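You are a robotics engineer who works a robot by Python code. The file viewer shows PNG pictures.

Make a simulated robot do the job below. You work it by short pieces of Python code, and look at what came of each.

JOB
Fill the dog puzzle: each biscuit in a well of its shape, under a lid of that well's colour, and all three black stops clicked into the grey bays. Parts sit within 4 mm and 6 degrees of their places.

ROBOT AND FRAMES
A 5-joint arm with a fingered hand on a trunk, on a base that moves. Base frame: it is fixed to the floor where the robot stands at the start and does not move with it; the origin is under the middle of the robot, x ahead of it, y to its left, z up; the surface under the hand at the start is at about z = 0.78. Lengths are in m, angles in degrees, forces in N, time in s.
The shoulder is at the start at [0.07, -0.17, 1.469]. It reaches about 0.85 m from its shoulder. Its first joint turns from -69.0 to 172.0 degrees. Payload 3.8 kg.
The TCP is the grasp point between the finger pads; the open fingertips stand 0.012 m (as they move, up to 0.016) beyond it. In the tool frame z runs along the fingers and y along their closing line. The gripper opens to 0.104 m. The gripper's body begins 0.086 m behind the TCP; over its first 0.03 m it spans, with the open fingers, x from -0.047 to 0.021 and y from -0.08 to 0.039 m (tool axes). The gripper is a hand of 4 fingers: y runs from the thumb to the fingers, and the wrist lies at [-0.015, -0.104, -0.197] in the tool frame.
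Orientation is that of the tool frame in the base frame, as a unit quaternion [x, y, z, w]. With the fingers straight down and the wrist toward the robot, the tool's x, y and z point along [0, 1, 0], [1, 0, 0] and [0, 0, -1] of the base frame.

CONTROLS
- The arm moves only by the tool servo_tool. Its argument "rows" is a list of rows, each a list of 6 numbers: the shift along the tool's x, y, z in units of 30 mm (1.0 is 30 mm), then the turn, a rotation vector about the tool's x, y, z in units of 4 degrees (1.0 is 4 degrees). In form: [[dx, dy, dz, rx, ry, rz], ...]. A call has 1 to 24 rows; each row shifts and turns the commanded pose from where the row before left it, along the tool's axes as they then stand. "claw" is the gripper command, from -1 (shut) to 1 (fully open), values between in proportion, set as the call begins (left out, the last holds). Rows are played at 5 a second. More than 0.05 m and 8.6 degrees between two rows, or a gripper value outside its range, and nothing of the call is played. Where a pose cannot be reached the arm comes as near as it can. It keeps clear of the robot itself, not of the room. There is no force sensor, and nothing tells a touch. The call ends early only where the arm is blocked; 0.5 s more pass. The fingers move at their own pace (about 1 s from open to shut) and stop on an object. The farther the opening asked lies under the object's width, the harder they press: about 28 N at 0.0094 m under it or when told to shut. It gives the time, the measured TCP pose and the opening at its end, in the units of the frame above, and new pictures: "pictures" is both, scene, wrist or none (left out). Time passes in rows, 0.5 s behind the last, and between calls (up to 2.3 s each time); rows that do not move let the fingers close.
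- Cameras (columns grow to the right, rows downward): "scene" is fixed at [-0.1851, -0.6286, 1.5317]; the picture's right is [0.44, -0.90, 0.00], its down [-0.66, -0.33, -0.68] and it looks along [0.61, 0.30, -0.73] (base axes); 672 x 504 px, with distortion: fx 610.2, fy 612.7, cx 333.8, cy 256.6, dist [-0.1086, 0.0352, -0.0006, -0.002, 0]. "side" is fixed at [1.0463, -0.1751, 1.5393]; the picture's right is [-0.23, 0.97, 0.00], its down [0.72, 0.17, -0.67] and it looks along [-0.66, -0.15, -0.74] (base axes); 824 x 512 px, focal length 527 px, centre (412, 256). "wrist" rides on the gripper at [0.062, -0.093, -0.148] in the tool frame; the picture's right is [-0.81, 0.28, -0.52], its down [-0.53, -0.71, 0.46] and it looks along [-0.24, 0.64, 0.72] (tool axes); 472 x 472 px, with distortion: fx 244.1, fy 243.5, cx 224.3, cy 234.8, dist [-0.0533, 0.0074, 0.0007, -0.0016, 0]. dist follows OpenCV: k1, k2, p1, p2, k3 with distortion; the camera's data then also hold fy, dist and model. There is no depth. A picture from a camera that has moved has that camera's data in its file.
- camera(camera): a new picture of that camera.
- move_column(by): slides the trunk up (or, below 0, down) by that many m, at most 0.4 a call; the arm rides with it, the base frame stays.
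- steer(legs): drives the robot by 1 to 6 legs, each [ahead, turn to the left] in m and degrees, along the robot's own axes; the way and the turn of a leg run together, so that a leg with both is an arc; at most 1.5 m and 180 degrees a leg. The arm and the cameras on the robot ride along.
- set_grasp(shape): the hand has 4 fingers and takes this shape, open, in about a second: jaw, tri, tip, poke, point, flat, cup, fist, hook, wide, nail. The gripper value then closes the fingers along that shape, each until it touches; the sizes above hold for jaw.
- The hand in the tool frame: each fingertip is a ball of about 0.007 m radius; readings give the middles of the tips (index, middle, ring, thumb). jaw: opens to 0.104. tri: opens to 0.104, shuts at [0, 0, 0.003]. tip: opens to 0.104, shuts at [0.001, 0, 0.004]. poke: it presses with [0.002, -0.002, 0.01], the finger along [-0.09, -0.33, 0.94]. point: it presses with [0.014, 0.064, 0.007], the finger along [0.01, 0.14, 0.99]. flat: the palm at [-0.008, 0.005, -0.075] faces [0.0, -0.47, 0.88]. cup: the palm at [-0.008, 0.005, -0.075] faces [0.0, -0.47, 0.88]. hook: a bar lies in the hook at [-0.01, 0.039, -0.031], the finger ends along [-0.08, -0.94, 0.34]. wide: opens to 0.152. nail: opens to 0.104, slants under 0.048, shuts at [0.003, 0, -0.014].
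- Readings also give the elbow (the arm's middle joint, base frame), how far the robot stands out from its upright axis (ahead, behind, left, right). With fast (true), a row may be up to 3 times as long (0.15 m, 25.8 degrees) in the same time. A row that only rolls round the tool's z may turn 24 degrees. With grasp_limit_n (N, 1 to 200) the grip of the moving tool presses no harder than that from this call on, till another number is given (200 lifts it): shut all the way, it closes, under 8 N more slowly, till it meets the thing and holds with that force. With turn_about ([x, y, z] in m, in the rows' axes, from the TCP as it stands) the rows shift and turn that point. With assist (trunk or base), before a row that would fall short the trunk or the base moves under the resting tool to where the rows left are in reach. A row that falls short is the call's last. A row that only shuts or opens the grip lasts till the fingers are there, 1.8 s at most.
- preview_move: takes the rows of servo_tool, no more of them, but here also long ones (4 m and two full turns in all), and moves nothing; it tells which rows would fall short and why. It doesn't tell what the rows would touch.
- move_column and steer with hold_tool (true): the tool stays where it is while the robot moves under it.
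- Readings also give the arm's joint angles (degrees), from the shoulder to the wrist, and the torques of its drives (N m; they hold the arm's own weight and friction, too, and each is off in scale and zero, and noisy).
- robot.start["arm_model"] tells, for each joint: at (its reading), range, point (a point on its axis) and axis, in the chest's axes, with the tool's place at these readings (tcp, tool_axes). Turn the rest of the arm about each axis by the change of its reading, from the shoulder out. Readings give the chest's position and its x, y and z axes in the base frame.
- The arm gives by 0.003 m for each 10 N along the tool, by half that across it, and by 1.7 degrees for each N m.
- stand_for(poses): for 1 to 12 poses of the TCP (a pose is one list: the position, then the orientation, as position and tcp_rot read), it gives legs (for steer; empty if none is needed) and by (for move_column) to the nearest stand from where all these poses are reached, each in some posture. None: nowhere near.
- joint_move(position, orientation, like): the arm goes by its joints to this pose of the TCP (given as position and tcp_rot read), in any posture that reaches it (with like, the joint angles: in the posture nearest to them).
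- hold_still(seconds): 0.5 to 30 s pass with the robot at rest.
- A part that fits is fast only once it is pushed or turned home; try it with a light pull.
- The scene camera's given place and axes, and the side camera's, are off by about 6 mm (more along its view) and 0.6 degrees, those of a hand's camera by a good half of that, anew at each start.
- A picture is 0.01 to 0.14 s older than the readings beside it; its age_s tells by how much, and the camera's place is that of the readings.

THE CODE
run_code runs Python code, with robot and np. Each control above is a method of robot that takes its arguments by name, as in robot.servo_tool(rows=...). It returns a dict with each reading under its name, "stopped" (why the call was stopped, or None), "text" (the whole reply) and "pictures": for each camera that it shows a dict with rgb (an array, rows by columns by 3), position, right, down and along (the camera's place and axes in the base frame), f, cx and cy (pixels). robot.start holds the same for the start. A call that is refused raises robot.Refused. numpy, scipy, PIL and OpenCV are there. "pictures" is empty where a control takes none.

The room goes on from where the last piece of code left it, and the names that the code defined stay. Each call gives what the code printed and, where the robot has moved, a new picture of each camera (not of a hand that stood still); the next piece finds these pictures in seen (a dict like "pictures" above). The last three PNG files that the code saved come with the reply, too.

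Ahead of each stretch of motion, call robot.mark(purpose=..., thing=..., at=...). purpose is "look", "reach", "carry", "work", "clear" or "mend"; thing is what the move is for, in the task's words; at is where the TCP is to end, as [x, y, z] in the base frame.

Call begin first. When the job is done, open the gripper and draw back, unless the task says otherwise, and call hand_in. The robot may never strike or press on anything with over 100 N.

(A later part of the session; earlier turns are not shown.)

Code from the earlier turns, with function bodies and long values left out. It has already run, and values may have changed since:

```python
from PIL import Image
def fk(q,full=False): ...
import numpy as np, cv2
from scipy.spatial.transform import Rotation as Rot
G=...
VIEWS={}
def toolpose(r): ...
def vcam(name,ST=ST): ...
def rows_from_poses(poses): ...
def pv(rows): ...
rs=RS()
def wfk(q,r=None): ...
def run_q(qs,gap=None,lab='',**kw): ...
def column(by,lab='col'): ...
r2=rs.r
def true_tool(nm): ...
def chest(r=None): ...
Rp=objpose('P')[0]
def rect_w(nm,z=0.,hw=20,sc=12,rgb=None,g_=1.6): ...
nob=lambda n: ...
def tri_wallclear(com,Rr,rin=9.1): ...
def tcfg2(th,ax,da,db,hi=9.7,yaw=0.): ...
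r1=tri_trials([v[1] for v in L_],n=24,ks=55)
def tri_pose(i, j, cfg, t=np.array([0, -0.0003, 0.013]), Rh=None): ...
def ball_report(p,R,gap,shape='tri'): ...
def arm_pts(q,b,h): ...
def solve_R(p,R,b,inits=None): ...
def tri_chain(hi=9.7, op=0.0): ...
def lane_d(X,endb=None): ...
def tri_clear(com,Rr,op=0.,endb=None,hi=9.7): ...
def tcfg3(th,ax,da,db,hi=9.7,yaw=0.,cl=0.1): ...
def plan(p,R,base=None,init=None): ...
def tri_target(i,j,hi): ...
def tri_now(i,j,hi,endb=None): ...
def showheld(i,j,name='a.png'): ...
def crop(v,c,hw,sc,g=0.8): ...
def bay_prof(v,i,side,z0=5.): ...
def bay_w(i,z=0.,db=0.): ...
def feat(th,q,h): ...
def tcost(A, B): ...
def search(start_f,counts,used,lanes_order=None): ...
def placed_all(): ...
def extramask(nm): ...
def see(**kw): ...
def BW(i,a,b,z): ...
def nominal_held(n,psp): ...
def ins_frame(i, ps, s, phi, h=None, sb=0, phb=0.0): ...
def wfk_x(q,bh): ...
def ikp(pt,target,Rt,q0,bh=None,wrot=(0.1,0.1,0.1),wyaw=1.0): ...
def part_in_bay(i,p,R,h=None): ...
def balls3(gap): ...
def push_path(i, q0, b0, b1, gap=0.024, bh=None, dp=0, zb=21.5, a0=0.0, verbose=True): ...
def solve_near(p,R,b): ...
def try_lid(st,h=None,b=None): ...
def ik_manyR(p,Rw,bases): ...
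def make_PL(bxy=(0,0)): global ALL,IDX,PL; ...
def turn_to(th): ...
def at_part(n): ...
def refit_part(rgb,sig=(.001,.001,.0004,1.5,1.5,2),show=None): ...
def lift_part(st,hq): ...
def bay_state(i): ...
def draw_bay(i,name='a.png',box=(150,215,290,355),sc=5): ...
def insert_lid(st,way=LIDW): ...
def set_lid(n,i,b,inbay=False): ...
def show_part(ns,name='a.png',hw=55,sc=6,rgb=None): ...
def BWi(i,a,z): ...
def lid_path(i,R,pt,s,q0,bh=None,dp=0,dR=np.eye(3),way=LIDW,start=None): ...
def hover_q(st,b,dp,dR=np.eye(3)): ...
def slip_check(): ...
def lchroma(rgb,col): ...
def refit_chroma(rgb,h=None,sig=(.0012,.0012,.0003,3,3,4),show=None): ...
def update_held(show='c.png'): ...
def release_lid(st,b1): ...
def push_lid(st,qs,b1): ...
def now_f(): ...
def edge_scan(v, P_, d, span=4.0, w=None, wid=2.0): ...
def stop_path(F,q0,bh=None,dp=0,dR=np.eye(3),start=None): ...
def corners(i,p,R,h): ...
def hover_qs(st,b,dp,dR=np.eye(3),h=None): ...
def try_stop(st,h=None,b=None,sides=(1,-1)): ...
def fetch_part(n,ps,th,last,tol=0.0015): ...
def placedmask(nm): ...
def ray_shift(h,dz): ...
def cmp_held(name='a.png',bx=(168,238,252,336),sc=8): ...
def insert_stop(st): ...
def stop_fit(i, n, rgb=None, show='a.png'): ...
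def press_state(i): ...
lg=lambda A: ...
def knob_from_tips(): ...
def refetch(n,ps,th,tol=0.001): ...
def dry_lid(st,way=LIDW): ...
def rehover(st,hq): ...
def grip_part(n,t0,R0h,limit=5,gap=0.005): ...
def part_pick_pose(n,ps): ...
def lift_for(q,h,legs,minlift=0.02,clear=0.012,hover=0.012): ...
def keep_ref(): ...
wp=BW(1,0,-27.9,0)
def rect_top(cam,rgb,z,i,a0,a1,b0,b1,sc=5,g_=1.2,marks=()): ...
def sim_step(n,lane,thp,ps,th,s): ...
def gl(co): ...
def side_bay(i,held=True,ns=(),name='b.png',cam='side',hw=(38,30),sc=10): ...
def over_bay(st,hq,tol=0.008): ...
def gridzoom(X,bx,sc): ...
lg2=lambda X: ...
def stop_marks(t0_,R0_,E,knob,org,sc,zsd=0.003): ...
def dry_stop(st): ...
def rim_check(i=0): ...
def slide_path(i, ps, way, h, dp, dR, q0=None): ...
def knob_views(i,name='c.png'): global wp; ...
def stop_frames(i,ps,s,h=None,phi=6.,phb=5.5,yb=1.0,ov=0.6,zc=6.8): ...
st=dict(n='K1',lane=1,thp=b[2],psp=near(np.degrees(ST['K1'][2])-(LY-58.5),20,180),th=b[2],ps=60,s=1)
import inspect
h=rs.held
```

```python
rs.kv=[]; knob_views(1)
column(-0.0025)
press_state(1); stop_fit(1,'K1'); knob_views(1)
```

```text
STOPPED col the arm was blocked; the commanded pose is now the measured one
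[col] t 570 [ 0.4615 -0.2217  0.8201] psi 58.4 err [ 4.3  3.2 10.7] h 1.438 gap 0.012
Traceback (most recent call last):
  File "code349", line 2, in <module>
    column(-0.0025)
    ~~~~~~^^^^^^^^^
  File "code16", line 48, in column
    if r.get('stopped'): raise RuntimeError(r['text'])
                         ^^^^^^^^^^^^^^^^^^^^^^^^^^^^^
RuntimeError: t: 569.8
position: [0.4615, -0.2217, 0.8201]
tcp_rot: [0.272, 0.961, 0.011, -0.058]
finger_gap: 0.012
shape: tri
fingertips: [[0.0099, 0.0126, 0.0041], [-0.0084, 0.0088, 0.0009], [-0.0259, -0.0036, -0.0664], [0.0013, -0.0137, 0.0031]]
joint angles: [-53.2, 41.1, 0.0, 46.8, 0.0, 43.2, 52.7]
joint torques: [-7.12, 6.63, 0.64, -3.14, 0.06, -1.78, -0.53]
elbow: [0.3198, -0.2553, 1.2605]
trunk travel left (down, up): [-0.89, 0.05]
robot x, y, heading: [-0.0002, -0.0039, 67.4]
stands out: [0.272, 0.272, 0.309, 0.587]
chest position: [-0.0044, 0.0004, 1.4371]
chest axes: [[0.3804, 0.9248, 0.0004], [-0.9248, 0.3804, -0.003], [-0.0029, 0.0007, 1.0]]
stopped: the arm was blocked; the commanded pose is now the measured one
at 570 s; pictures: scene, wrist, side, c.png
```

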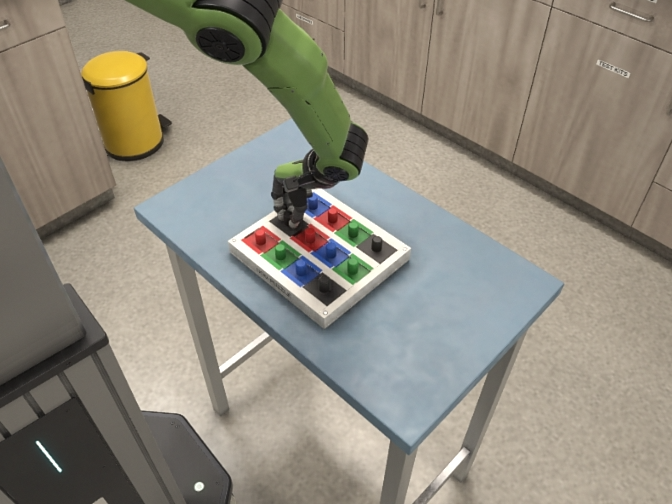

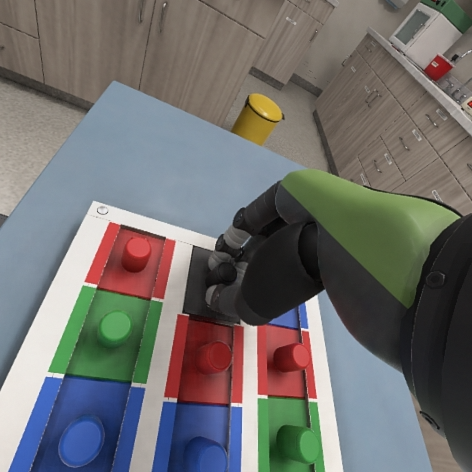

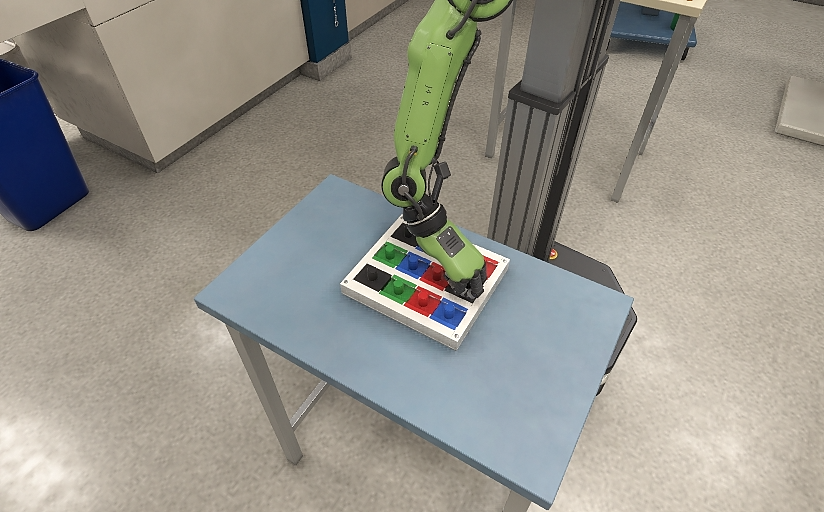

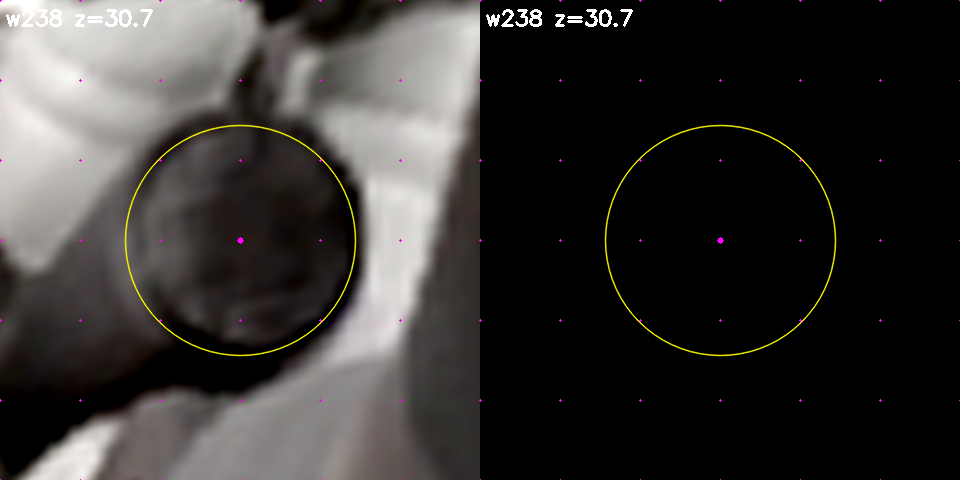

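```python
print(robot.camera(camera='wrist')['text'])
print(pv([[0,0,0,0,0,0]]))
```

```text
taken
('every row is in reach', [[0.463, -0.206, 0.813], [0.477, -0.219, 0.813], [0.491, -0.242, 0.879], [0.456, -0.232, 0.813]])
at 570 s; pictures: scene, wrist, side
```

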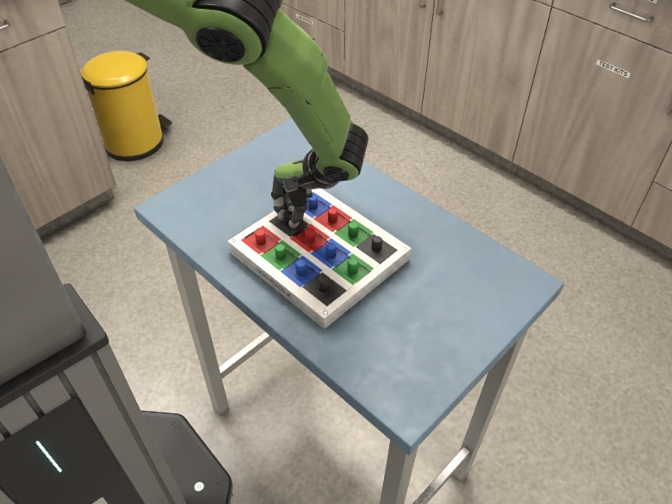

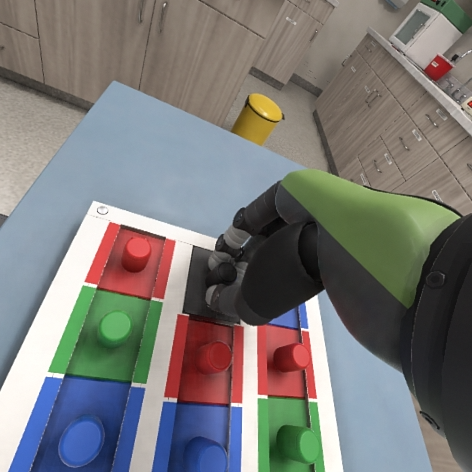

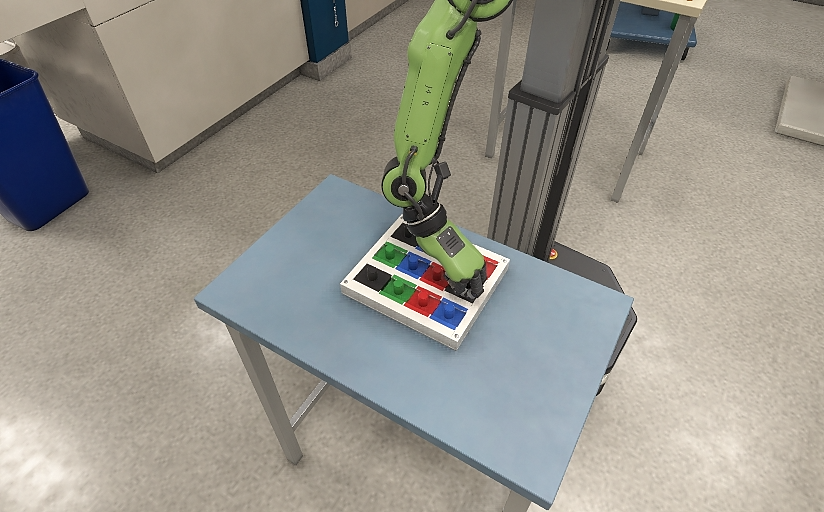

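```python
r_before=rs.r
press_state(1); print(rs.r['text'])
stop_fit(1,'K1'); knob_views(1)
ja=np.array(r_before['joint angles'])[[0,1,3,5,6]]; ja2=np.array(rs.r['joint angles'])[[0,1,3,5,6]]
print('fk(blocked joints)',wfk(ja)[0],'fk(now)',wfk(ja2)[0],'meas',rs.r['position'],'old cmd',wfk(rs.q)[0])
tips=np.array(pv([[0,0,0,0,0,0]])[1]); p,R=toolpose(rs.r); print(np.round((tips-(np.array(rs.r['fingertips'])@R.T+p))*1000,1))
for l,q,r in rs.log[-8:]: print(l,r['t'],r['position'],r['joint angles'],r['joint torques'],r['finger_gap'])
```

```text
w239 P0:7 P1:7 P2:6 | true [ 0.4614 -0.2223  0.8197] psi 58.31 -cmd [ 4.2  2.5 10.3] [1.4  0.45 0.41]
tcp over floor 20.36 arm gave (a,b,z) [0.7 0.6 9.5] -> about 32 N [-6.82, 6.41, 0.76, -2.69, 0.07, -1.72, -0.5] [[9.9, 12.6, 4.1], [-8.4, 8.8, 0.9], [1.3, -13.7, 3.1]]
part in bay (across, along, up) [ 1.15  1.1  -2.26] rot [1.21 5.58 0.8 ]
t: 570.3
position: [0.4615, -0.2217, 0.8201]
tcp_rot: [0.272, 0.961, 0.011, -0.058]
finger_gap: 0.0119
shape: tri
fingertips: [[0.0099, 0.0126, 0.0041], [-0.0084, 0.0088, 0.0009], [-0.0259, -0.0036, -0.0664], [0.0013, -0.0137, 0.0031]]
joint angles: [-53.1, 41.0, 0.0, 46.6, 0.0, 43.3, 52.6]
joint torques: [-6.82, 6.41, 0.76, -2.69, 0.07, -1.72, -0.5]
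elbow: [0.3187, -0.2569, 1.259]
trunk travel left (down, up): [-0.89, 0.05]
robot x, y, heading: [-0.0002, -0.0039, 67.4]
stands out: [0.272, 0.272, 0.309, 0.587]
chest position: [-0.0043, 0.0006, 1.4375]
chest axes: [[0.3803, 0.9248, 0.0002], [-0.9248, 0.3803, -0.003], [-0.0029, 0.0009, 1.0]]
fk(blocked joints) [ 0.4628 -0.2254  0.8189] fk(now) [ 0.4625 -0.2259  0.8185] meas [0.4615, -0.2217, 0.8201] old cmd [ 0.4572 -0.2249  0.8094]
[[ 3.7 -0.4 -4.1]
 [ 3.9 -0.5 -5.1]
 [ 2.5 -0.2 -4. ]
 [ 3.1  0.5 -4.3]]
swing 562.8 [0.461, -0.2212, 0.8577] [-60.1, 45.2, 0.0, 59.5, 0.0, 30.1, 58.7] [-10.65, 4.83, 1.18, -0.34, 0.1, 0.35, 0.07] 0.0132
col 563.7 [0.4594, -0.2219, 0.8452] [-60.2, 45.3, 0.0, 59.7, 0.0, 30.0, 58.8] [-10.52, 4.86, 0.91, -0.45, 0.1, 0.37, 0.09] 0.0131
settle 564.2 [0.4595, -0.2219, 0.8451] [-60.2, 45.3, 0.0, 59.7, 0.0, 30.0, 58.8] [-10.06, 4.67, 0.91, -0.53, 0.07, 0.45, 0.0] 0.0131
insert 567.4 [0.4609, -0.2219, 0.8259] [-52.3, 40.0, 0.0, 46.8, 0.0, 41.1, 51.5] [-9.61, 5.58, 0.75, -1.09, 0.08, 0.41, -0.04] 0.0113
col 568.2 [0.4596, -0.2212, 0.8194] [-52.6, 40.5, 0.0, 46.7, 0.0, 41.9, 52.0] [-5.84, 2.07, 0.65, -2.16, 0.08, -3.18, -0.71] 0.0127
settle 568.7 [0.4596, -0.2212, 0.8194] [-52.6, 40.6, 0.0, 46.7, 0.0, 41.9, 52.0] [-5.6, 2.0, 0.71, -1.9, 0.09, -3.0, -0.67] 0.0127
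col 569.8 [0.4615, -0.2217, 0.8201] [-53.2, 41.1, 0.0, 46.8, 0.0, 43.2, 52.7] [-7.12, 6.63, 0.64, -3.14, 0.06, -1.78, -0.53] 0.012
settle 570.3 [0.4615, -0.2217, 0.8201] [-53.1, 41.0, 0.0, 46.6, 0.0, 43.3, 52.6] [-6.82, 6.41, 0.76, -2.69, 0.07, -1.72, -0.5] 0.0119
at 570 s; pictures: scene, wrist, side, a.png, c.png
```

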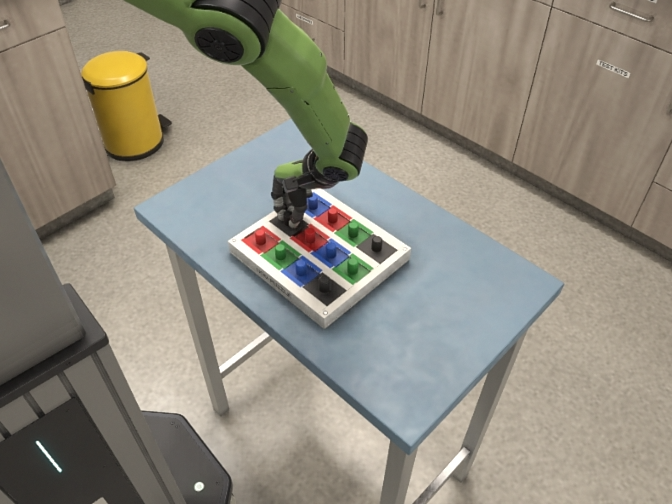

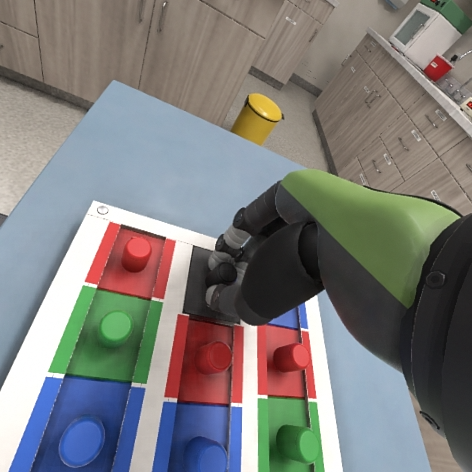

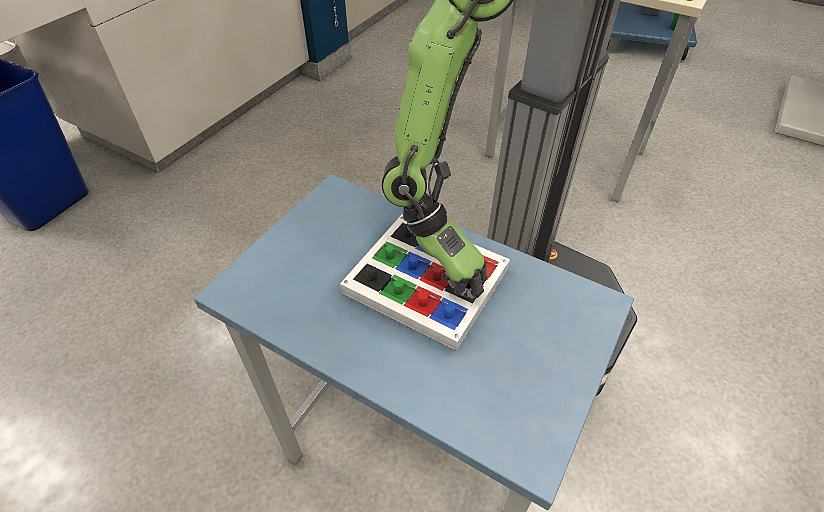

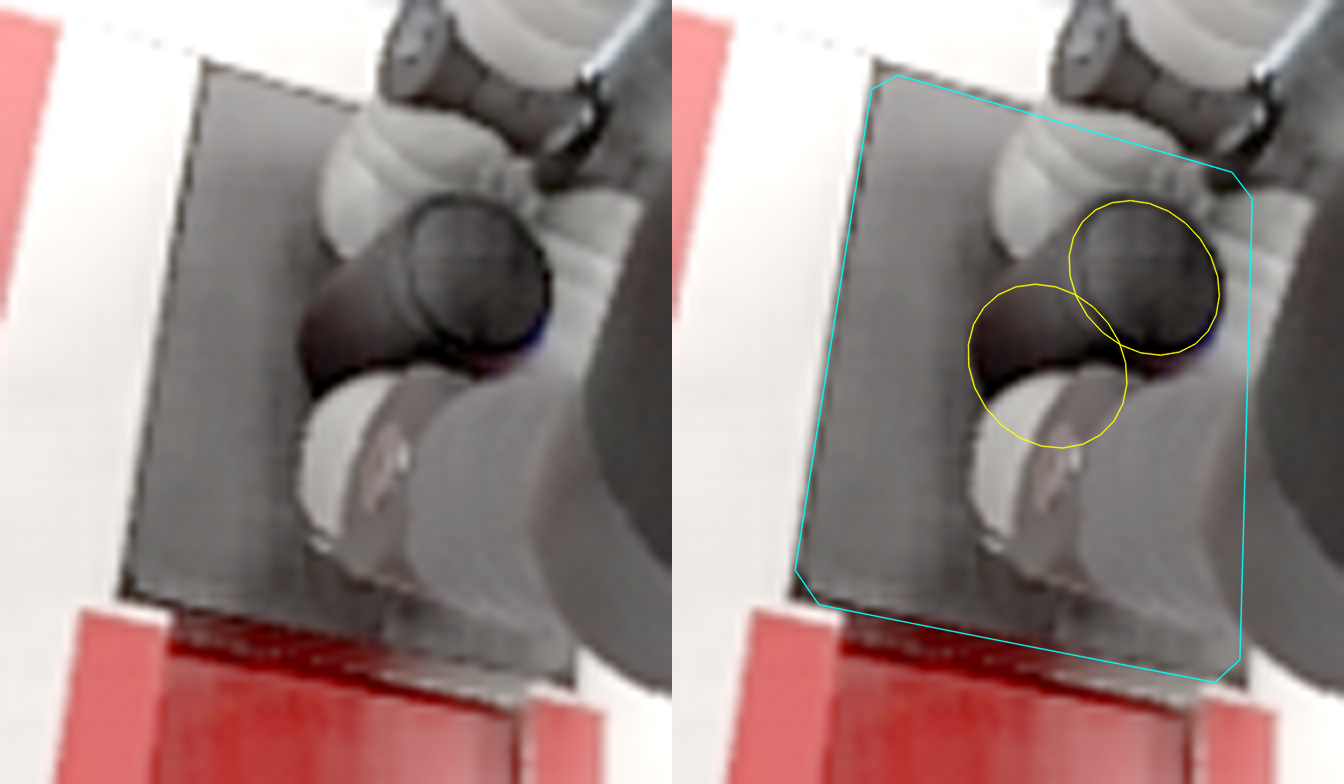

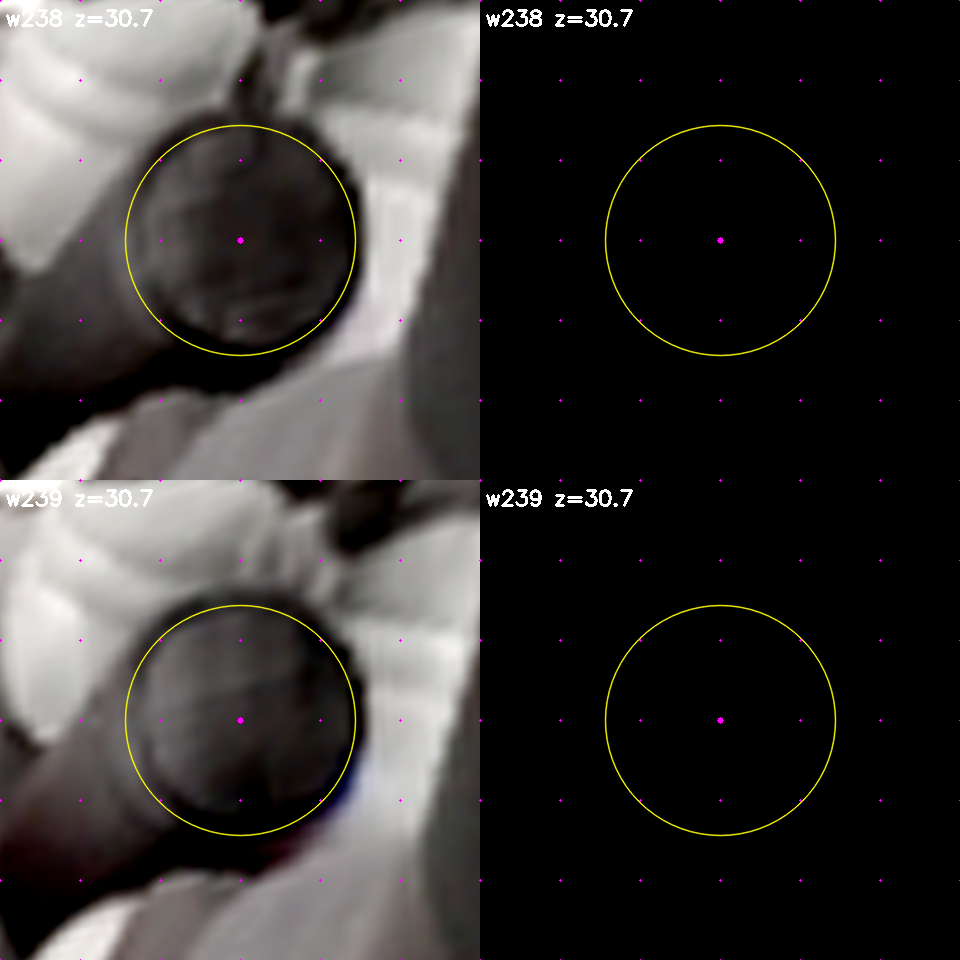

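```python
def force(r,rfree):
    q=np.array(r['joint angles'])[[0,1,3,5,6]]; p,R,pts,axs=fk(q,True); Rc=chest(r)[1]
    J=np.array([np.cross(axs[k],p-pts[k]) for k in range(5)]); d=(np.array(r['joint torques'])-np.array(rfree['joint torques']))[[0,1,3,5,6]]
    F,res,_,_=np.linalg.lstsq(J,d,rcond=None); return np.round(Rc@F,1),np.round(J@F-d,2)
rfree=[r for l,q,r in rs.log if l=='insert'][-1]
for l,q,r in rs.log[-4:]: print(l,force(r,rfree))
# commanded pose from the preview
ja2=np.array(rs.r['joint angles'])[[0,1,3,5,6]]
p,R=toolpose(rs.r); off=(np.array(pv([[0,0,0,0,0,0]])[1])-(np.array(rs.r['fingertips'])@R.T+p))[[0,1,3]].mean(0); print('aim - hand',np.round(off*1000,1))
print('free err before', np.round((np.array(rfree['position'])-wfk(rs.log[-5][1],rfree)[0])*1000,1))
p0_,R0_=wfk(ja2); 
qa=ikp(np.zeros(3),p+off-np.array([0.0033,0.0026,0.0005]),R0_,ja2); print(qa,wfk(qa)[0])
pa,Ra=wfk(qa); qb=ikp(np.zeros(3),pa-off+np.array([0,0,0.0038]),Ra,qa); print(qb,wfk(qb)[0],np.round(np.degrees(Rot.from_matrix(wfk(qb)[1]@Ra.T).as_rotvec()),2))
qs=[qa+(qb-qa)*k/3 for k in range(4)]; rows=rows_from_poses([fk(q) for q in qs]); print(np.round(rows,3)); t_,tips=pv(rows); print(t_); print(np.round((np.array(tips)-(np.array(rs.r['fingertips'])@R.T+p))*1000,1))
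```

```text
col (array([  5.8,  -1.1, -31.3]), array([ 0.06, -0.03, -0.13,  0.13,  0.12]))
settle (array([  5.5,  -0.6, -31.1]), array([ 0.05, -0.02, -0.1 ,  0.09,  0.1 ]))
col (array([  8.5,  -2. , -15.3]), array([-0.11,  0.06,  0.23, -0.26,  0.04]))
settle (array([  8. ,  -1.3, -15.6]), array([-0.08,  0.04,  0.16, -0.18,  0.04]))
aim - hand [ 3.6 -0.1 -4.5]
free err before [3.7 3.  0.5]
[-52.5555  40.5387  46.3764  42.9224  51.8478] [ 0.4618 -0.2244  0.8151]
[-54.6665  41.6705  48.7273  42.8736  54.0899] [ 0.4582 -0.2243  0.8234] [0.36 1.89 0.01]
[[ 0.041 -0.02  -0.088  0.054  0.148  0.003]
 [ 0.045 -0.021 -0.087  0.057  0.15   0.004]
 [ 0.049 -0.022 -0.086  0.06   0.152  0.005]]
every row is in reach
[[-0.3  0.6  3.9]
 [-0.1 -0.5  2.9]
 [ 1.5 -0.2  3. ]
 [-0.9  0.5  4.7]]
at 570 s; pictures: scene, wrist, side
```

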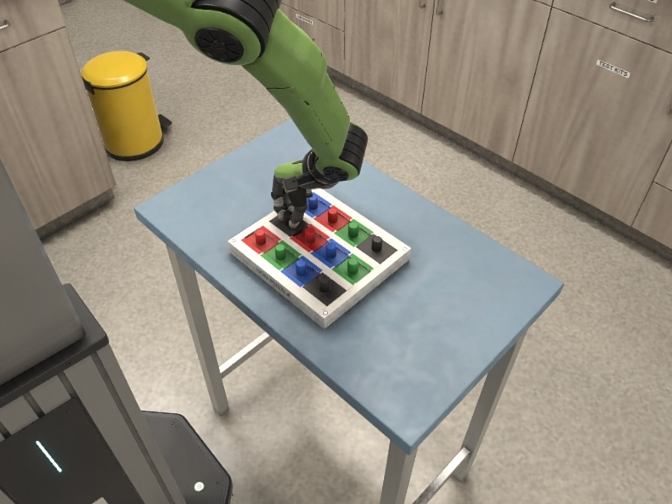

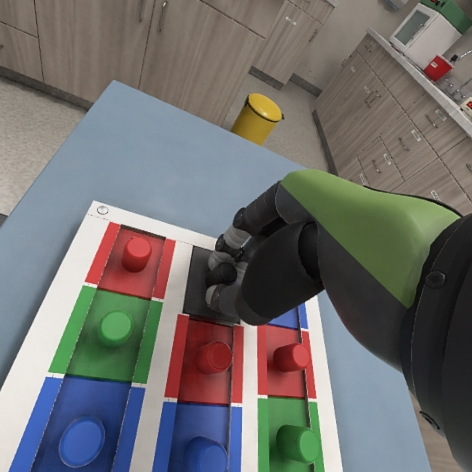

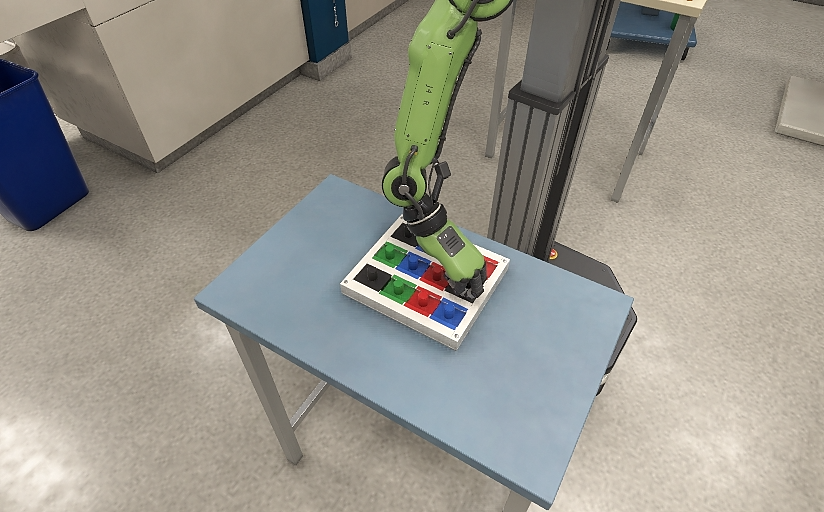

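```python
robot.mark(purpose='work',thing='black stop',at=[float(x) for x in BW(1,0,0,24)])
rs.q=qa.copy()
run_q(qs,lab='pull')
press_state(1); print(force(rs.r,rfree)); stop_fit(1,'K1'); knob_views(1)
```

```text
[pull] t 571 [ 0.4618 -0.2221  0.8246] psi 58.1 err [3.5 2.  1.2] h 1.438 gap 0.0108
  w240 P0:7 P1:7 P2:6 | true [ 0.4615 -0.2232  0.8232] psi 58.17 -cmd [ 3.3  0.9 -0.2] [-0.53  0.08 -0.24]
tcp over floor 23.89 arm gave (a,b,z) [ 0.3 -1.2 -1. ] -> about -3 N [-10.9, 5.33, 0.67, -0.48, 0.08, 0.62, 0.09] [[9.8, 13.8, 3.5], [-8.4, 9.6, 2.7], [0.9, -11.9, 1.3]]
part in bay (across, along, up) [0.91 0.03 1.3 ] rot [0.4  7.08 0.58]
(array([-2.5, -0.1,  4.7]), array([ 0.17, -0.09, -0.36,  0.41, -0.02]))
at 571 s; pictures: scene, wrist, side, a.png, c.png
```

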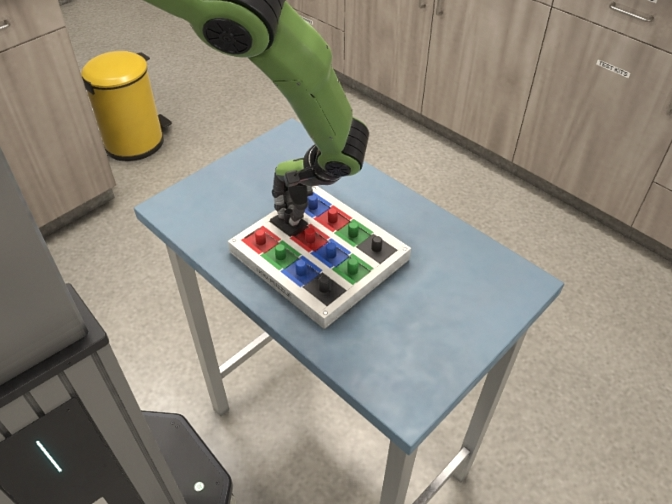

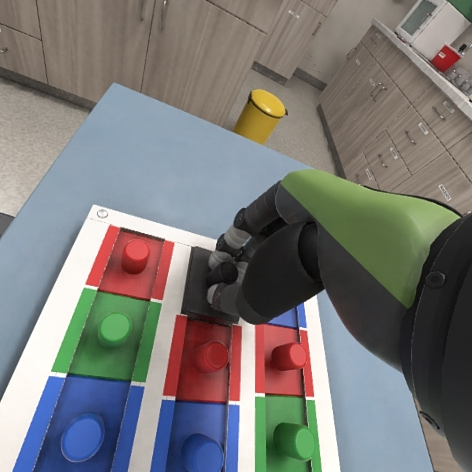

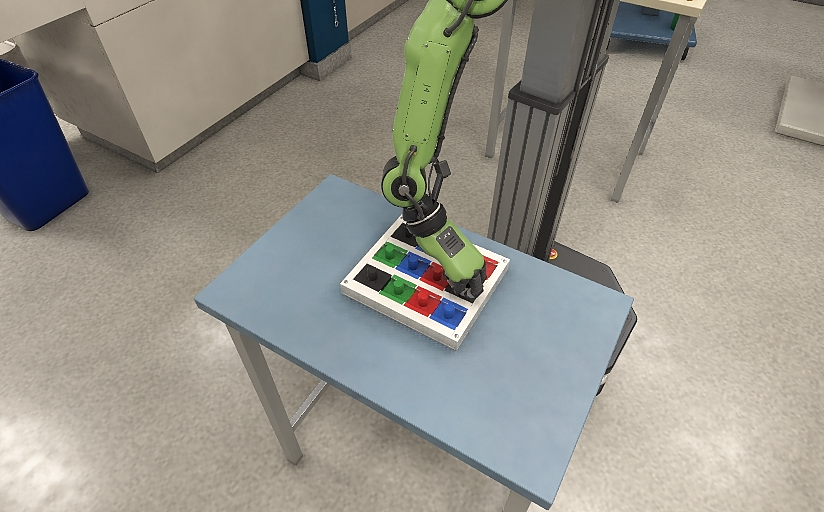

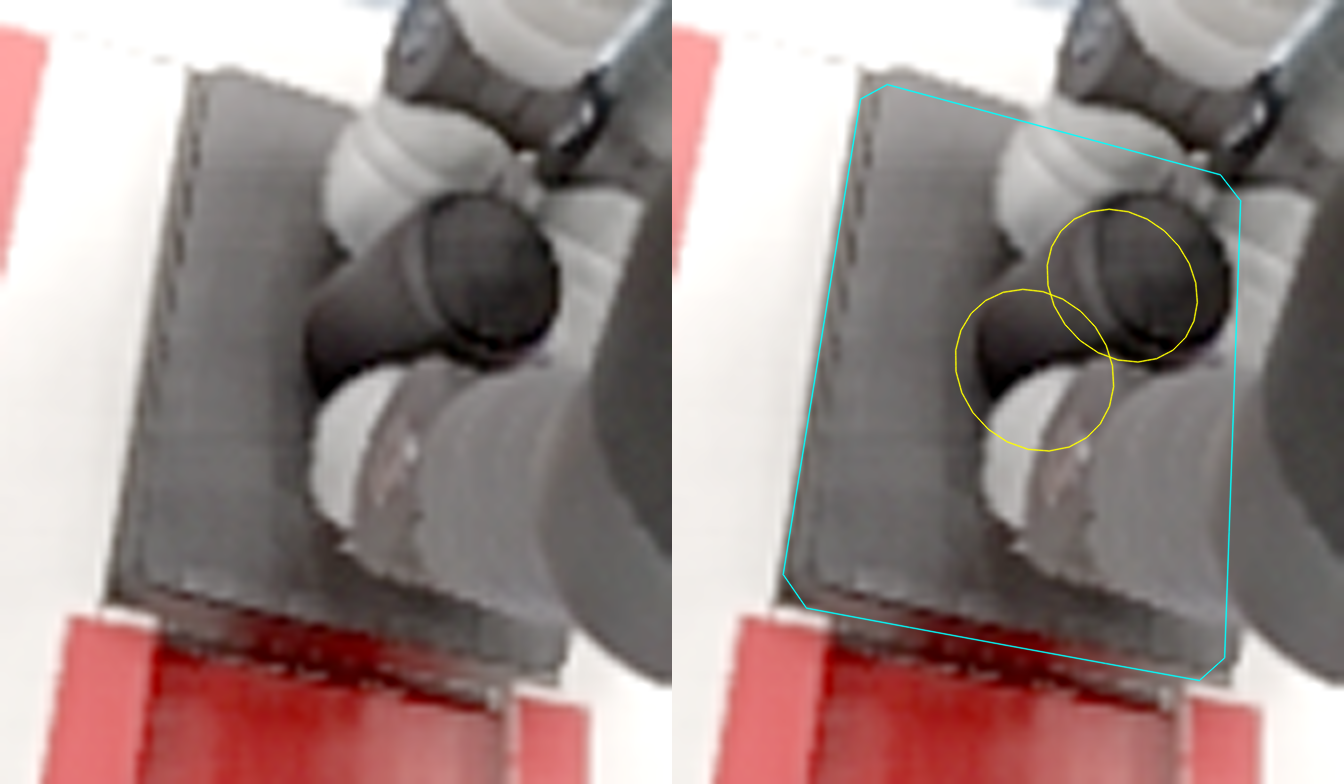

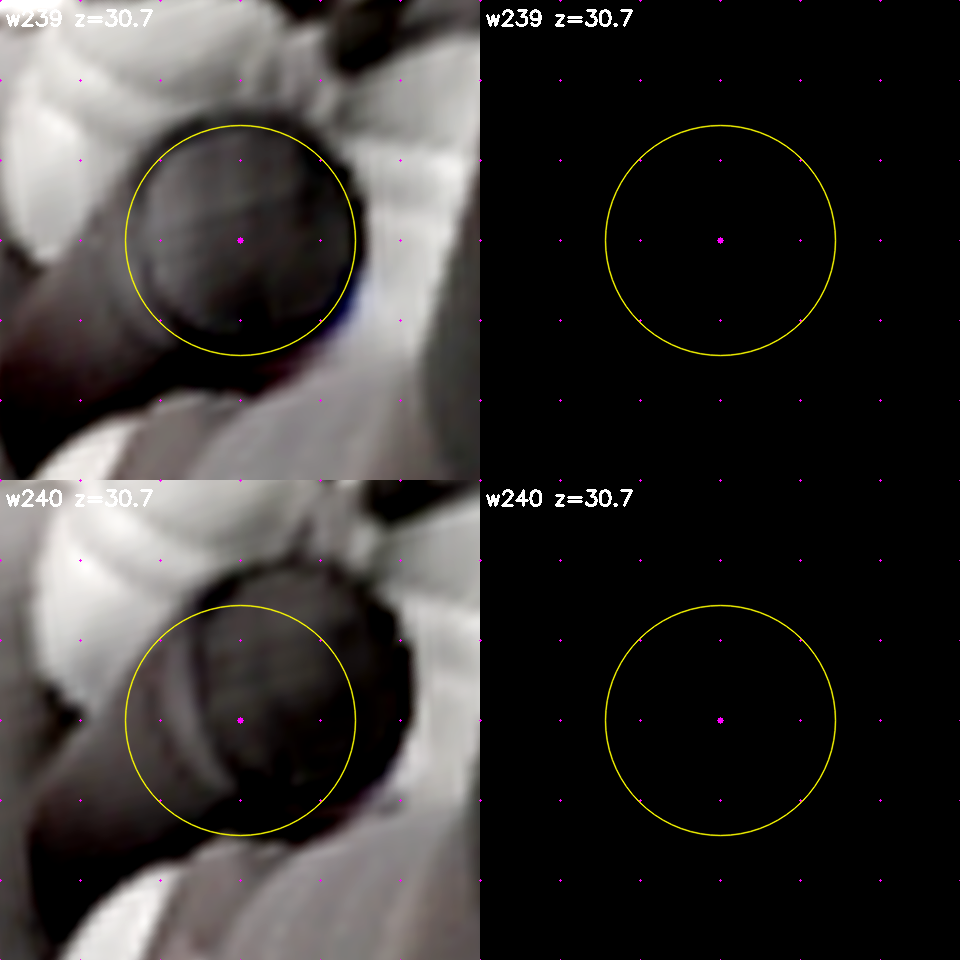

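```python
print({k:round(G[k]*1000,2) for k in G if k.startswith('st') or k.startswith('k')})
for l,q,r in rs.log:
    if r['t']>505: print(l,r['t'],r['position'],np.round((np.array(r['position'])-wfk(q,r)[0])*1000,1),np.array(r['joint torques'])[[0,1,3,5,6]],r['finger_gap'])
print([(k,np.round(true_tool(k)[0],4).tolist()) for k in VIEWS if k[0]=='w' and k[1:].isdigit() and int(k[1:])>=215])
```

```text
{'stL': 54.54, 'stW': 43.41, 'stC': 2.54, 'stT': 8.84, 'stH': 30.66, 'kD': 16.68, 'strW': 50.44, 'strL': 47.98}
grip 506.9 [0.4302, -0.4871, 0.8052] [-3.  -4.9 -1.5] [-4.14  7.85  0.35  0.04  0.04] 0.0123
col 508.0 [0.4309, -0.4881, 0.8446] [-2.3 -5.9 -0.1] [-4.34  8.58  0.74  0.04  0.1 ] 0.0123
swing 511.8 [0.3532, -0.3478, 0.8998] [-1.7 -6.1 -1.5] [-5.49  4.89  0.62  0.57  0.04] 0.0111
col 513.1 [0.3524, -0.3464, 0.843] [-2.5 -4.7 -1.3] [-5.35  4.54  0.68  0.49  0.02] 0.0114
settle 513.6 [0.3521, -0.3464, 0.8429] [-2.8 -4.7 -1.4] [-5.26  4.51  0.48  0.56  0.03] 0.0114
insert 516.0 [0.3483, -0.3467, 0.8291] [-2.2 -5.8 -0.9] [-6.26  4.62  0.79  0.63  0.04] 0.0115
release 517.0 [0.3572, -0.3459, 0.8251] [-3.2 -7.1 -0.8] [-4.96  4.82  0.73  0.52 -0.03] 0.0232
push 519.2 [0.3772, -0.2917, 0.8244] [-2.4 -6.2 -1.8] [-3.99  5.69  2.06  0.55  0.05] 0.0242
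col 520.3 [0.3769, -0.2911, 0.8568] [-2.7 -5.6 -1.4] [-4.89  5.62  1.77  0.53  0.05] 0.0238
swing 522.7 [0.3186, -0.4847, 0.8463] [-2.1 -5.4  1.8] [-7.62  6.19 -0.58  0.35 -0.04] 0.0308
centre 523.4 [0.3179, -0.4852, 0.8456] [-3.1 -4.7 -1.1] [-7.87  6.74 -1.02  0.42  0.03] 0.0308
col 524.5 [0.3183, -0.4848, 0.8047] [-2.7 -4.3  0. ] [-7.74  6.09 -0.44  0.39  0.04] 0.0308
settle 525.0 [0.3181, -0.4846, 0.8044] [-2.9 -4.1 -0.3] [-7.42  6.18 -0.65  0.43  0.05] 0.0308
grip 526.4 [0.3181, -0.4846, 0.8043] [-2.9 -4.1 -0.4] [-7.39  6.17 -0.93  0.43  0.05] 0.0114
col 527.8 [0.317, -0.4855, 0.8745] [-4.  -5.  -1.2] [-7.84  6.88 -1.15  0.57  0.08] 0.0113
steer 530.6 [0.5508, -0.1884, 0.8761] [3.9 1.6 0.4] [-8.04  6.46 -0.76  0.51  0.02] 0.0105
swing 533.1 [0.3564, -0.3362, 0.8863] [ 0.8  3.6 -0.2] [-15.81   4.54  -1.95   0.58   0.08] 0.0112
tilt 534.0 [0.3515, -0.3473, 0.8938] [ 0.4  3.7 -0.6] [-15.81   3.86  -1.66   0.56   0.04] 0.0113
col 535.2 [0.3539, -0.3484, 0.8422] [ 2.8  2.6 -0.2] [-15.31   3.89  -2.     0.59   0.  ] 0.0117
settle 535.7 [0.3538, -0.3483, 0.842] [ 2.7  2.7 -0.4] [-14.92   3.85  -1.98   0.64   0.03] 0.0117
insert 539.0 [0.3518, -0.3474, 0.8339] [3.3 2.4 3.4] [-13.9    0.72  -1.25  -0.53  -0.03] 0.0117
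slide 541.7 [0.3539, -0.3438, 0.8337] [1.8 4.3 1.6] [-14.44   2.9   -1.75   0.55   0.01] 0.0115
lower 543.1 [0.3526, -0.3469, 0.8275] [ 2.   2.2 -0.8] [-14.55   3.11  -1.98   0.61   0.11] 0.0095
col 544.0 [0.3542, -0.3463, 0.8209] [3.5 2.6 3.6] [-12.03   1.07  -1.94  -1.27   0.  ] 0.0101
settle 544.5 [0.354, -0.3461, 0.8207] [3.4 3.  3.4] [-12.86   1.05  -1.61  -1.13  -0.08] 0.0109
col 545.1 [0.3524, -0.3464, 0.8208] [1.8 2.6 9.5] [-9.38 -1.57 -1.84 -2.72 -0.27] 0.0122
settle 545.6 [0.3524, -0.3465, 0.8208] [1.8 2.5 9.5] [-9.45 -1.   -1.65 -2.82 -0.25] 0.0123
col 546.2 [0.3528, -0.3458, 0.8227] [ 2.5  3.5 -1.6] [-17.79   3.53  -1.72   1.2    0.23] 0.0108
settle 546.7 [0.3528, -0.3456, 0.823] [ 2.3  3.6 -1.3] [-18.17   3.27  -1.76   1.39   0.19] 0.0104
release 548.2 [0.3515, -0.3456, 0.8243] [0.9 3.5 0. ] [-14.86   3.7   -1.71   0.57   0.01] 0.0265
col 549.4 [0.3527, -0.3459, 0.8699] [2.1 3.2 0.6] [-14.35   3.41  -1.88   0.7    0.05] 0.0263
swing 553.1 [0.6949, -0.0899, 0.9218] [3.6 3.4 0.6] [-1.71  7.96 -0.5   0.08 -0.02] 0.0295
col 555.0 [0.6936, -0.0913, 0.8057] [2.3 2.  0.5] [-1.64  7.44 -0.88  0.02 -0.05] 0.0295
settle 555.5 [0.6938, -0.0913, 0.8054] [2.5 2.  0.2] [-1.86  7.68 -0.41  0.1   0.  ] 0.0295
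col 556.1 [0.6955, -0.0899, 0.8031] [4.2 3.4 0.9] [-1.71  7.69 -0.9   0.12 -0.01] 0.0295
settle 556.7 [0.6953, -0.0901, 0.8031] [4.  3.2 0.9] [-1.83  7.69 -0.67  0.11  0.05] 0.0295
grip 557.9 [0.6952, -0.0901, 0.803] [3.9 3.2 0.8] [-1.85  7.99 -0.42  0.1   0.07] 0.0132
col 560.0 [0.6953, -0.0912, 0.9342] [4.  2.1 0. ] [-2.79  8.46 -0.89  0.14  0.05] 0.0132
swing 562.8 [0.461, -0.2212, 0.8577] [4.3 2.7 0.1] [-10.65   4.83  -0.34   0.35   0.07] 0.0132
col 563.7 [0.4594, -0.2219, 0.8452] [2.7 2.  1.6] [-10.52   4.86  -0.45   0.37   0.09] 0.0131
settle 564.2 [0.4595, -0.2219, 0.8451] [2.8 2.  1.5] [-10.06   4.67  -0.53   0.45   0.  ] 0.0131
insert 567.4 [0.4609, -0.2219, 0.8259] [3.7 3.  0.5] [-9.61  5.58 -1.09  0.41 -0.04] 0.0113
col 568.2 [0.4596, -0.2212, 0.8194] [2.4 3.7 8. ] [-5.84  2.07 -2.16 -3.18 -0.71] 0.0127
settle 568.7 [0.4596, -0.2212, 0.8194] [2.4 3.7 8. ] [-5.6   2.   -1.9  -3.   -0.67] 0.0127
col 569.8 [0.4615, -0.2217, 0.8201] [ 4.3  3.2 10.7] [-7.12  6.63 -3.14 -1.78 -0.53] 0.012
settle 570.3 [0.4615, -0.2217, 0.8201] [ 4.3  3.2 10.7] [-6.82  6.41 -2.69 -1.72 -0.5 ] 0.0119
pull 571.3 [0.4618, -0.2221, 0.8246] [3.5 2.  1.2] [-10.9    5.33  -0.48   0.62   0.09] 0.0108
[('w215', [0.3528, -0.3475, 0.9]), ('w216', [0.3528, -0.3466, 0.8425]), ('w217', [0.3488, -0.3458, 0.8289]), ('w218', [0.3578, -0.3448, 0.825]), ('w219', [0.3769, -0.2919, 0.8249]), ('w220', [0.3178, -0.4839, 0.8454]), ('w221', [0.318, -0.4851, 0.8041]), ('w222', [0.3572, -0.3363, 0.8854]), ('w223', [0.3536, -0.347, 0.8421]), ('w224', [0.3518, -0.3474, 0.8339]), ('w225', [0.3519, -0.347, 0.8335]), ('w226', [0.3545, -0.3444, 0.832]), ('w227', [0.353, -0.346, 0.828]), ('w228', [0.3539, -0.3459, 0.8211]), ('w229', [0.3537, -0.346, 0.8204]), ('w230', [0.3538, -0.3459, 0.8233]), ('w231', [0.3528, -0.3467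, 0.8247]), ('w232', [0.6947, -0.0917, 0.9212]), ('w233', [0.694, -0.0918, 0.8084]), ('w234', [0.6989, -0.0907, 0.7982]), ('w235', [0.4602, -0.2224, 0.8577]), ('w236', [0.4601, -0.2217, 0.8444]), ('w237', [0.4607, -0.2224, 0.8268]), ('w238', [0.4601, -0.2213, 0.8195]), ('w239', [0.4614, -0.2223, 0.8197]), ('w240', [0.4615, -0.2232, 0.8232])]
at 571 s; pictures: none, as the robot has not moved
```

```python
print(VIEWS['w229'].keys()); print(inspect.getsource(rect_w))
def kview(v,i,z=30.66,hw=15,sc=12):
    global wp
    wp=bay_w(i); im=rect_w(v,z=z,hw=hw,sc=sc,rgb=lg2(VIEWS[v]['rgb']),g_=1.1); c=hw*sc; cv2.circle(im,(c,c),int(7.2*sc),(255,255,0),1,cv2.LINE_AA); return im
r1=np.hstack([kview(v,0) for v in ('w228','w229','w230','w231')]); r2=np.hstack([kview(v,1) for v in ('w237','w238','w239','w240')])
Image.fromarray(np.vstack([r1,r2])).save('a.png')
def bview(v,i):
    return rect_top(vcam(v),lg2(VIEWS[v]['rgb']),10.2,i,-30,30,-36,36,sc=5,g_=1.1)
r1=np.hstack([bview(v,0) for v in ('w228','w229','w230','w231')]); r2=np.hstack([bview(v,1) for v in ('w237','w238','w239','w240')])
Image.fromarray(np.vstack([r1,r2])).save('b.png')
```

```text
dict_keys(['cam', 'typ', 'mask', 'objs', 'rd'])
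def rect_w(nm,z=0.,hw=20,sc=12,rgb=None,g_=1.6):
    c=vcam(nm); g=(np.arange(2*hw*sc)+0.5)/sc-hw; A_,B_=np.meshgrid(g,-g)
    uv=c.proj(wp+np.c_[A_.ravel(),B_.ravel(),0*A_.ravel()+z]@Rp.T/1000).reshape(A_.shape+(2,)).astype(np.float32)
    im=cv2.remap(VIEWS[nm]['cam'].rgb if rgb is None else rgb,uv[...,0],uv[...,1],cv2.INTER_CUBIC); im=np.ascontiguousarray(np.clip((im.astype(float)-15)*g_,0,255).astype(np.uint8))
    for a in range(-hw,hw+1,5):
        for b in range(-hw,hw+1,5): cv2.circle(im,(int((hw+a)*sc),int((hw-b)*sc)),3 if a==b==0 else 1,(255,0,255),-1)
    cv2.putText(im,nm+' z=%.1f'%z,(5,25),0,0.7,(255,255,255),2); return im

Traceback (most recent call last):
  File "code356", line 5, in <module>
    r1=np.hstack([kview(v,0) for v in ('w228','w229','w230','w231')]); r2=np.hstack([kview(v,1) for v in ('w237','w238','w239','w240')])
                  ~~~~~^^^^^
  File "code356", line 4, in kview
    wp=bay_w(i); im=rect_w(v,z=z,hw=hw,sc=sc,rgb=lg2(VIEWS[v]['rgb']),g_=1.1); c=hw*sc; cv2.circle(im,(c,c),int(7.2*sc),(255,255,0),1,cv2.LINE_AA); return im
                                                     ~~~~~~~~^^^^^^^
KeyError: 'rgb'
at 571 s; pictures: none, as the robot has not moved
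```

```python
def kview(v,i,z=30.66,hw=15,sc=12):
    global wp
    wp=bay_w(i); im=rect_w(v,z=z,hw=hw,sc=sc,rgb=lg2(VIEWS[v]['cam'].rgb),g_=1.1); c=hw*sc; cv2.circle(im,(c,c),int(7.2*sc),(255,255,0),1,cv2.LINE_AA); return im
r1=np.hstack([kview(v,0) for v in ('w228','w229','w230','w231')]); r2=np.hstack([kview(v,1) for v in ('w237','w238','w239','w240')])
Image.fromarray(np.vstack([r1,r2])).save('a.png')
def bview(v,i):
    return rect_top(vcam(v),lg2(VIEWS[v]['cam'].rgb),10.2,i,-30,30,-36,36,sc=5,g_=1.1)
r1=np.hstack([bview(v,0) for v in ('w228','w229','w230','w231')]); r2=np.hstack([bview(v,1) for v in ('w237','w238','w239','w240')])
Image.fromarray(np.vstack([r1,r2])).save('b.png')
```

```text
at 571 s; pictures: a.png, b.png
```

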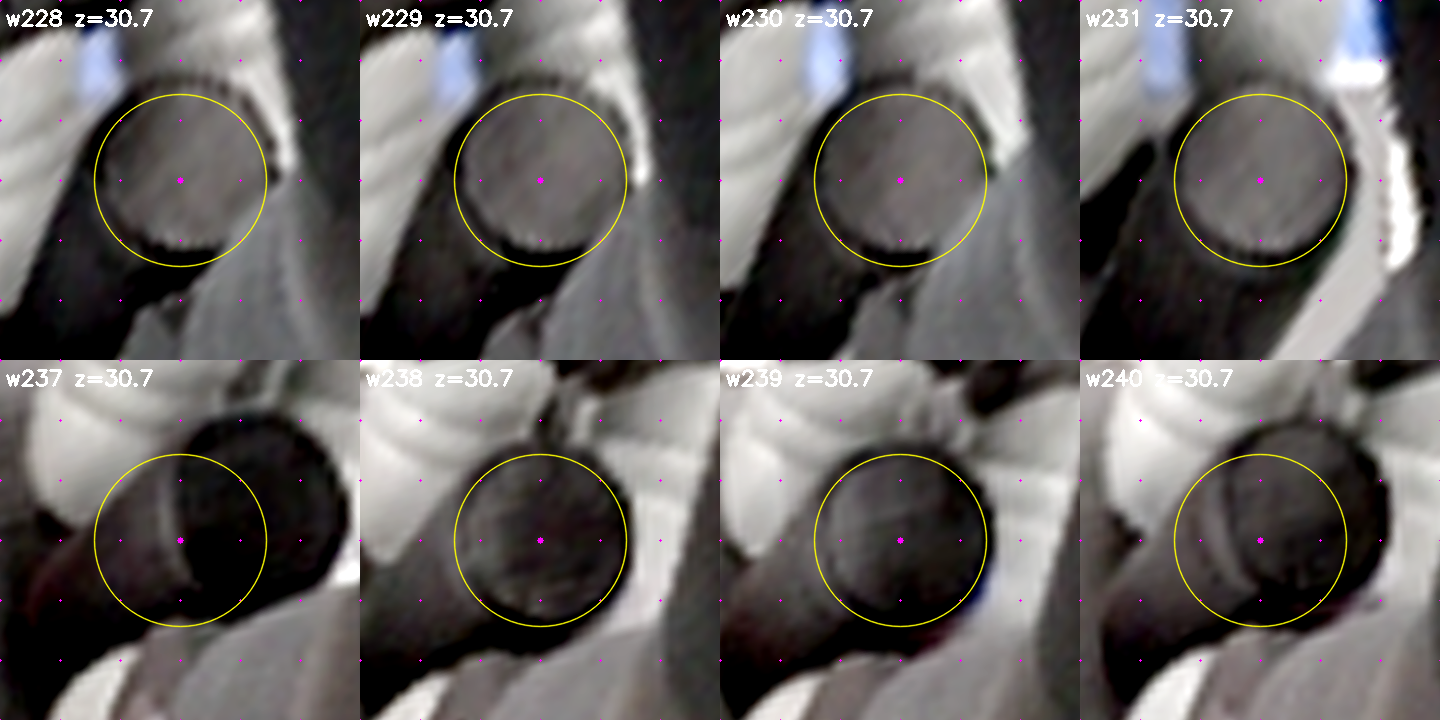

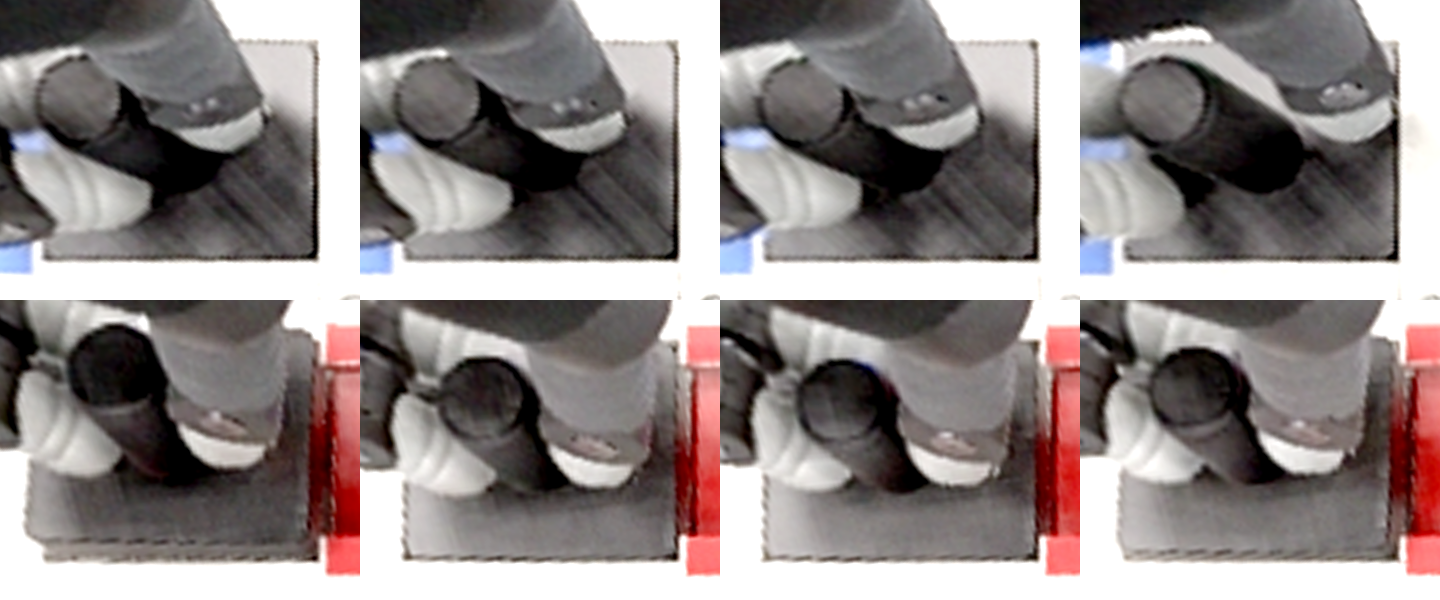

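```python
robot.mark(purpose='mend',thing='black stop',at=[float(x) for x in BW(1,0,0,40)])
column(0.016)
see(); bay_state(1); draw_bay(1); cmp_held('c.png'); side_bay(1)
print(rs.r['fingertips'],rs.r['joint torques'],knob_from_tips())
```

```text
[col] t 572 [ 0.461  -0.2214  0.8391] psi 58.1 err [ 2.8  2.9 -0.3] h 1.454 gap 0.0093
  w241 P0:7 P1:7 P2:6 | true [ 0.4611 -0.2233  0.84  ] psi 58.13 -cmd [2.9 1.  0.6] [-0.52  0.16 -0.27]
part in bay (across, along, up) [ 0.48 -0.2  18.11] rot [0.39 7.16 0.53]
[[0.0087, 0.0141, 0.0041], [-0.0084, 0.0096, 0.0027], [-0.0259, -0.0036, -0.0664], [0.0014, -0.0128, 0.0036]] [-9.77, 5.16, 0.61, -0.55, 0.06, 0.54, 0.04] [0.0029 0.0012 0.0141]
at 573 s; pictures: scene, wrist, side, a.png, c.png, b.png
```

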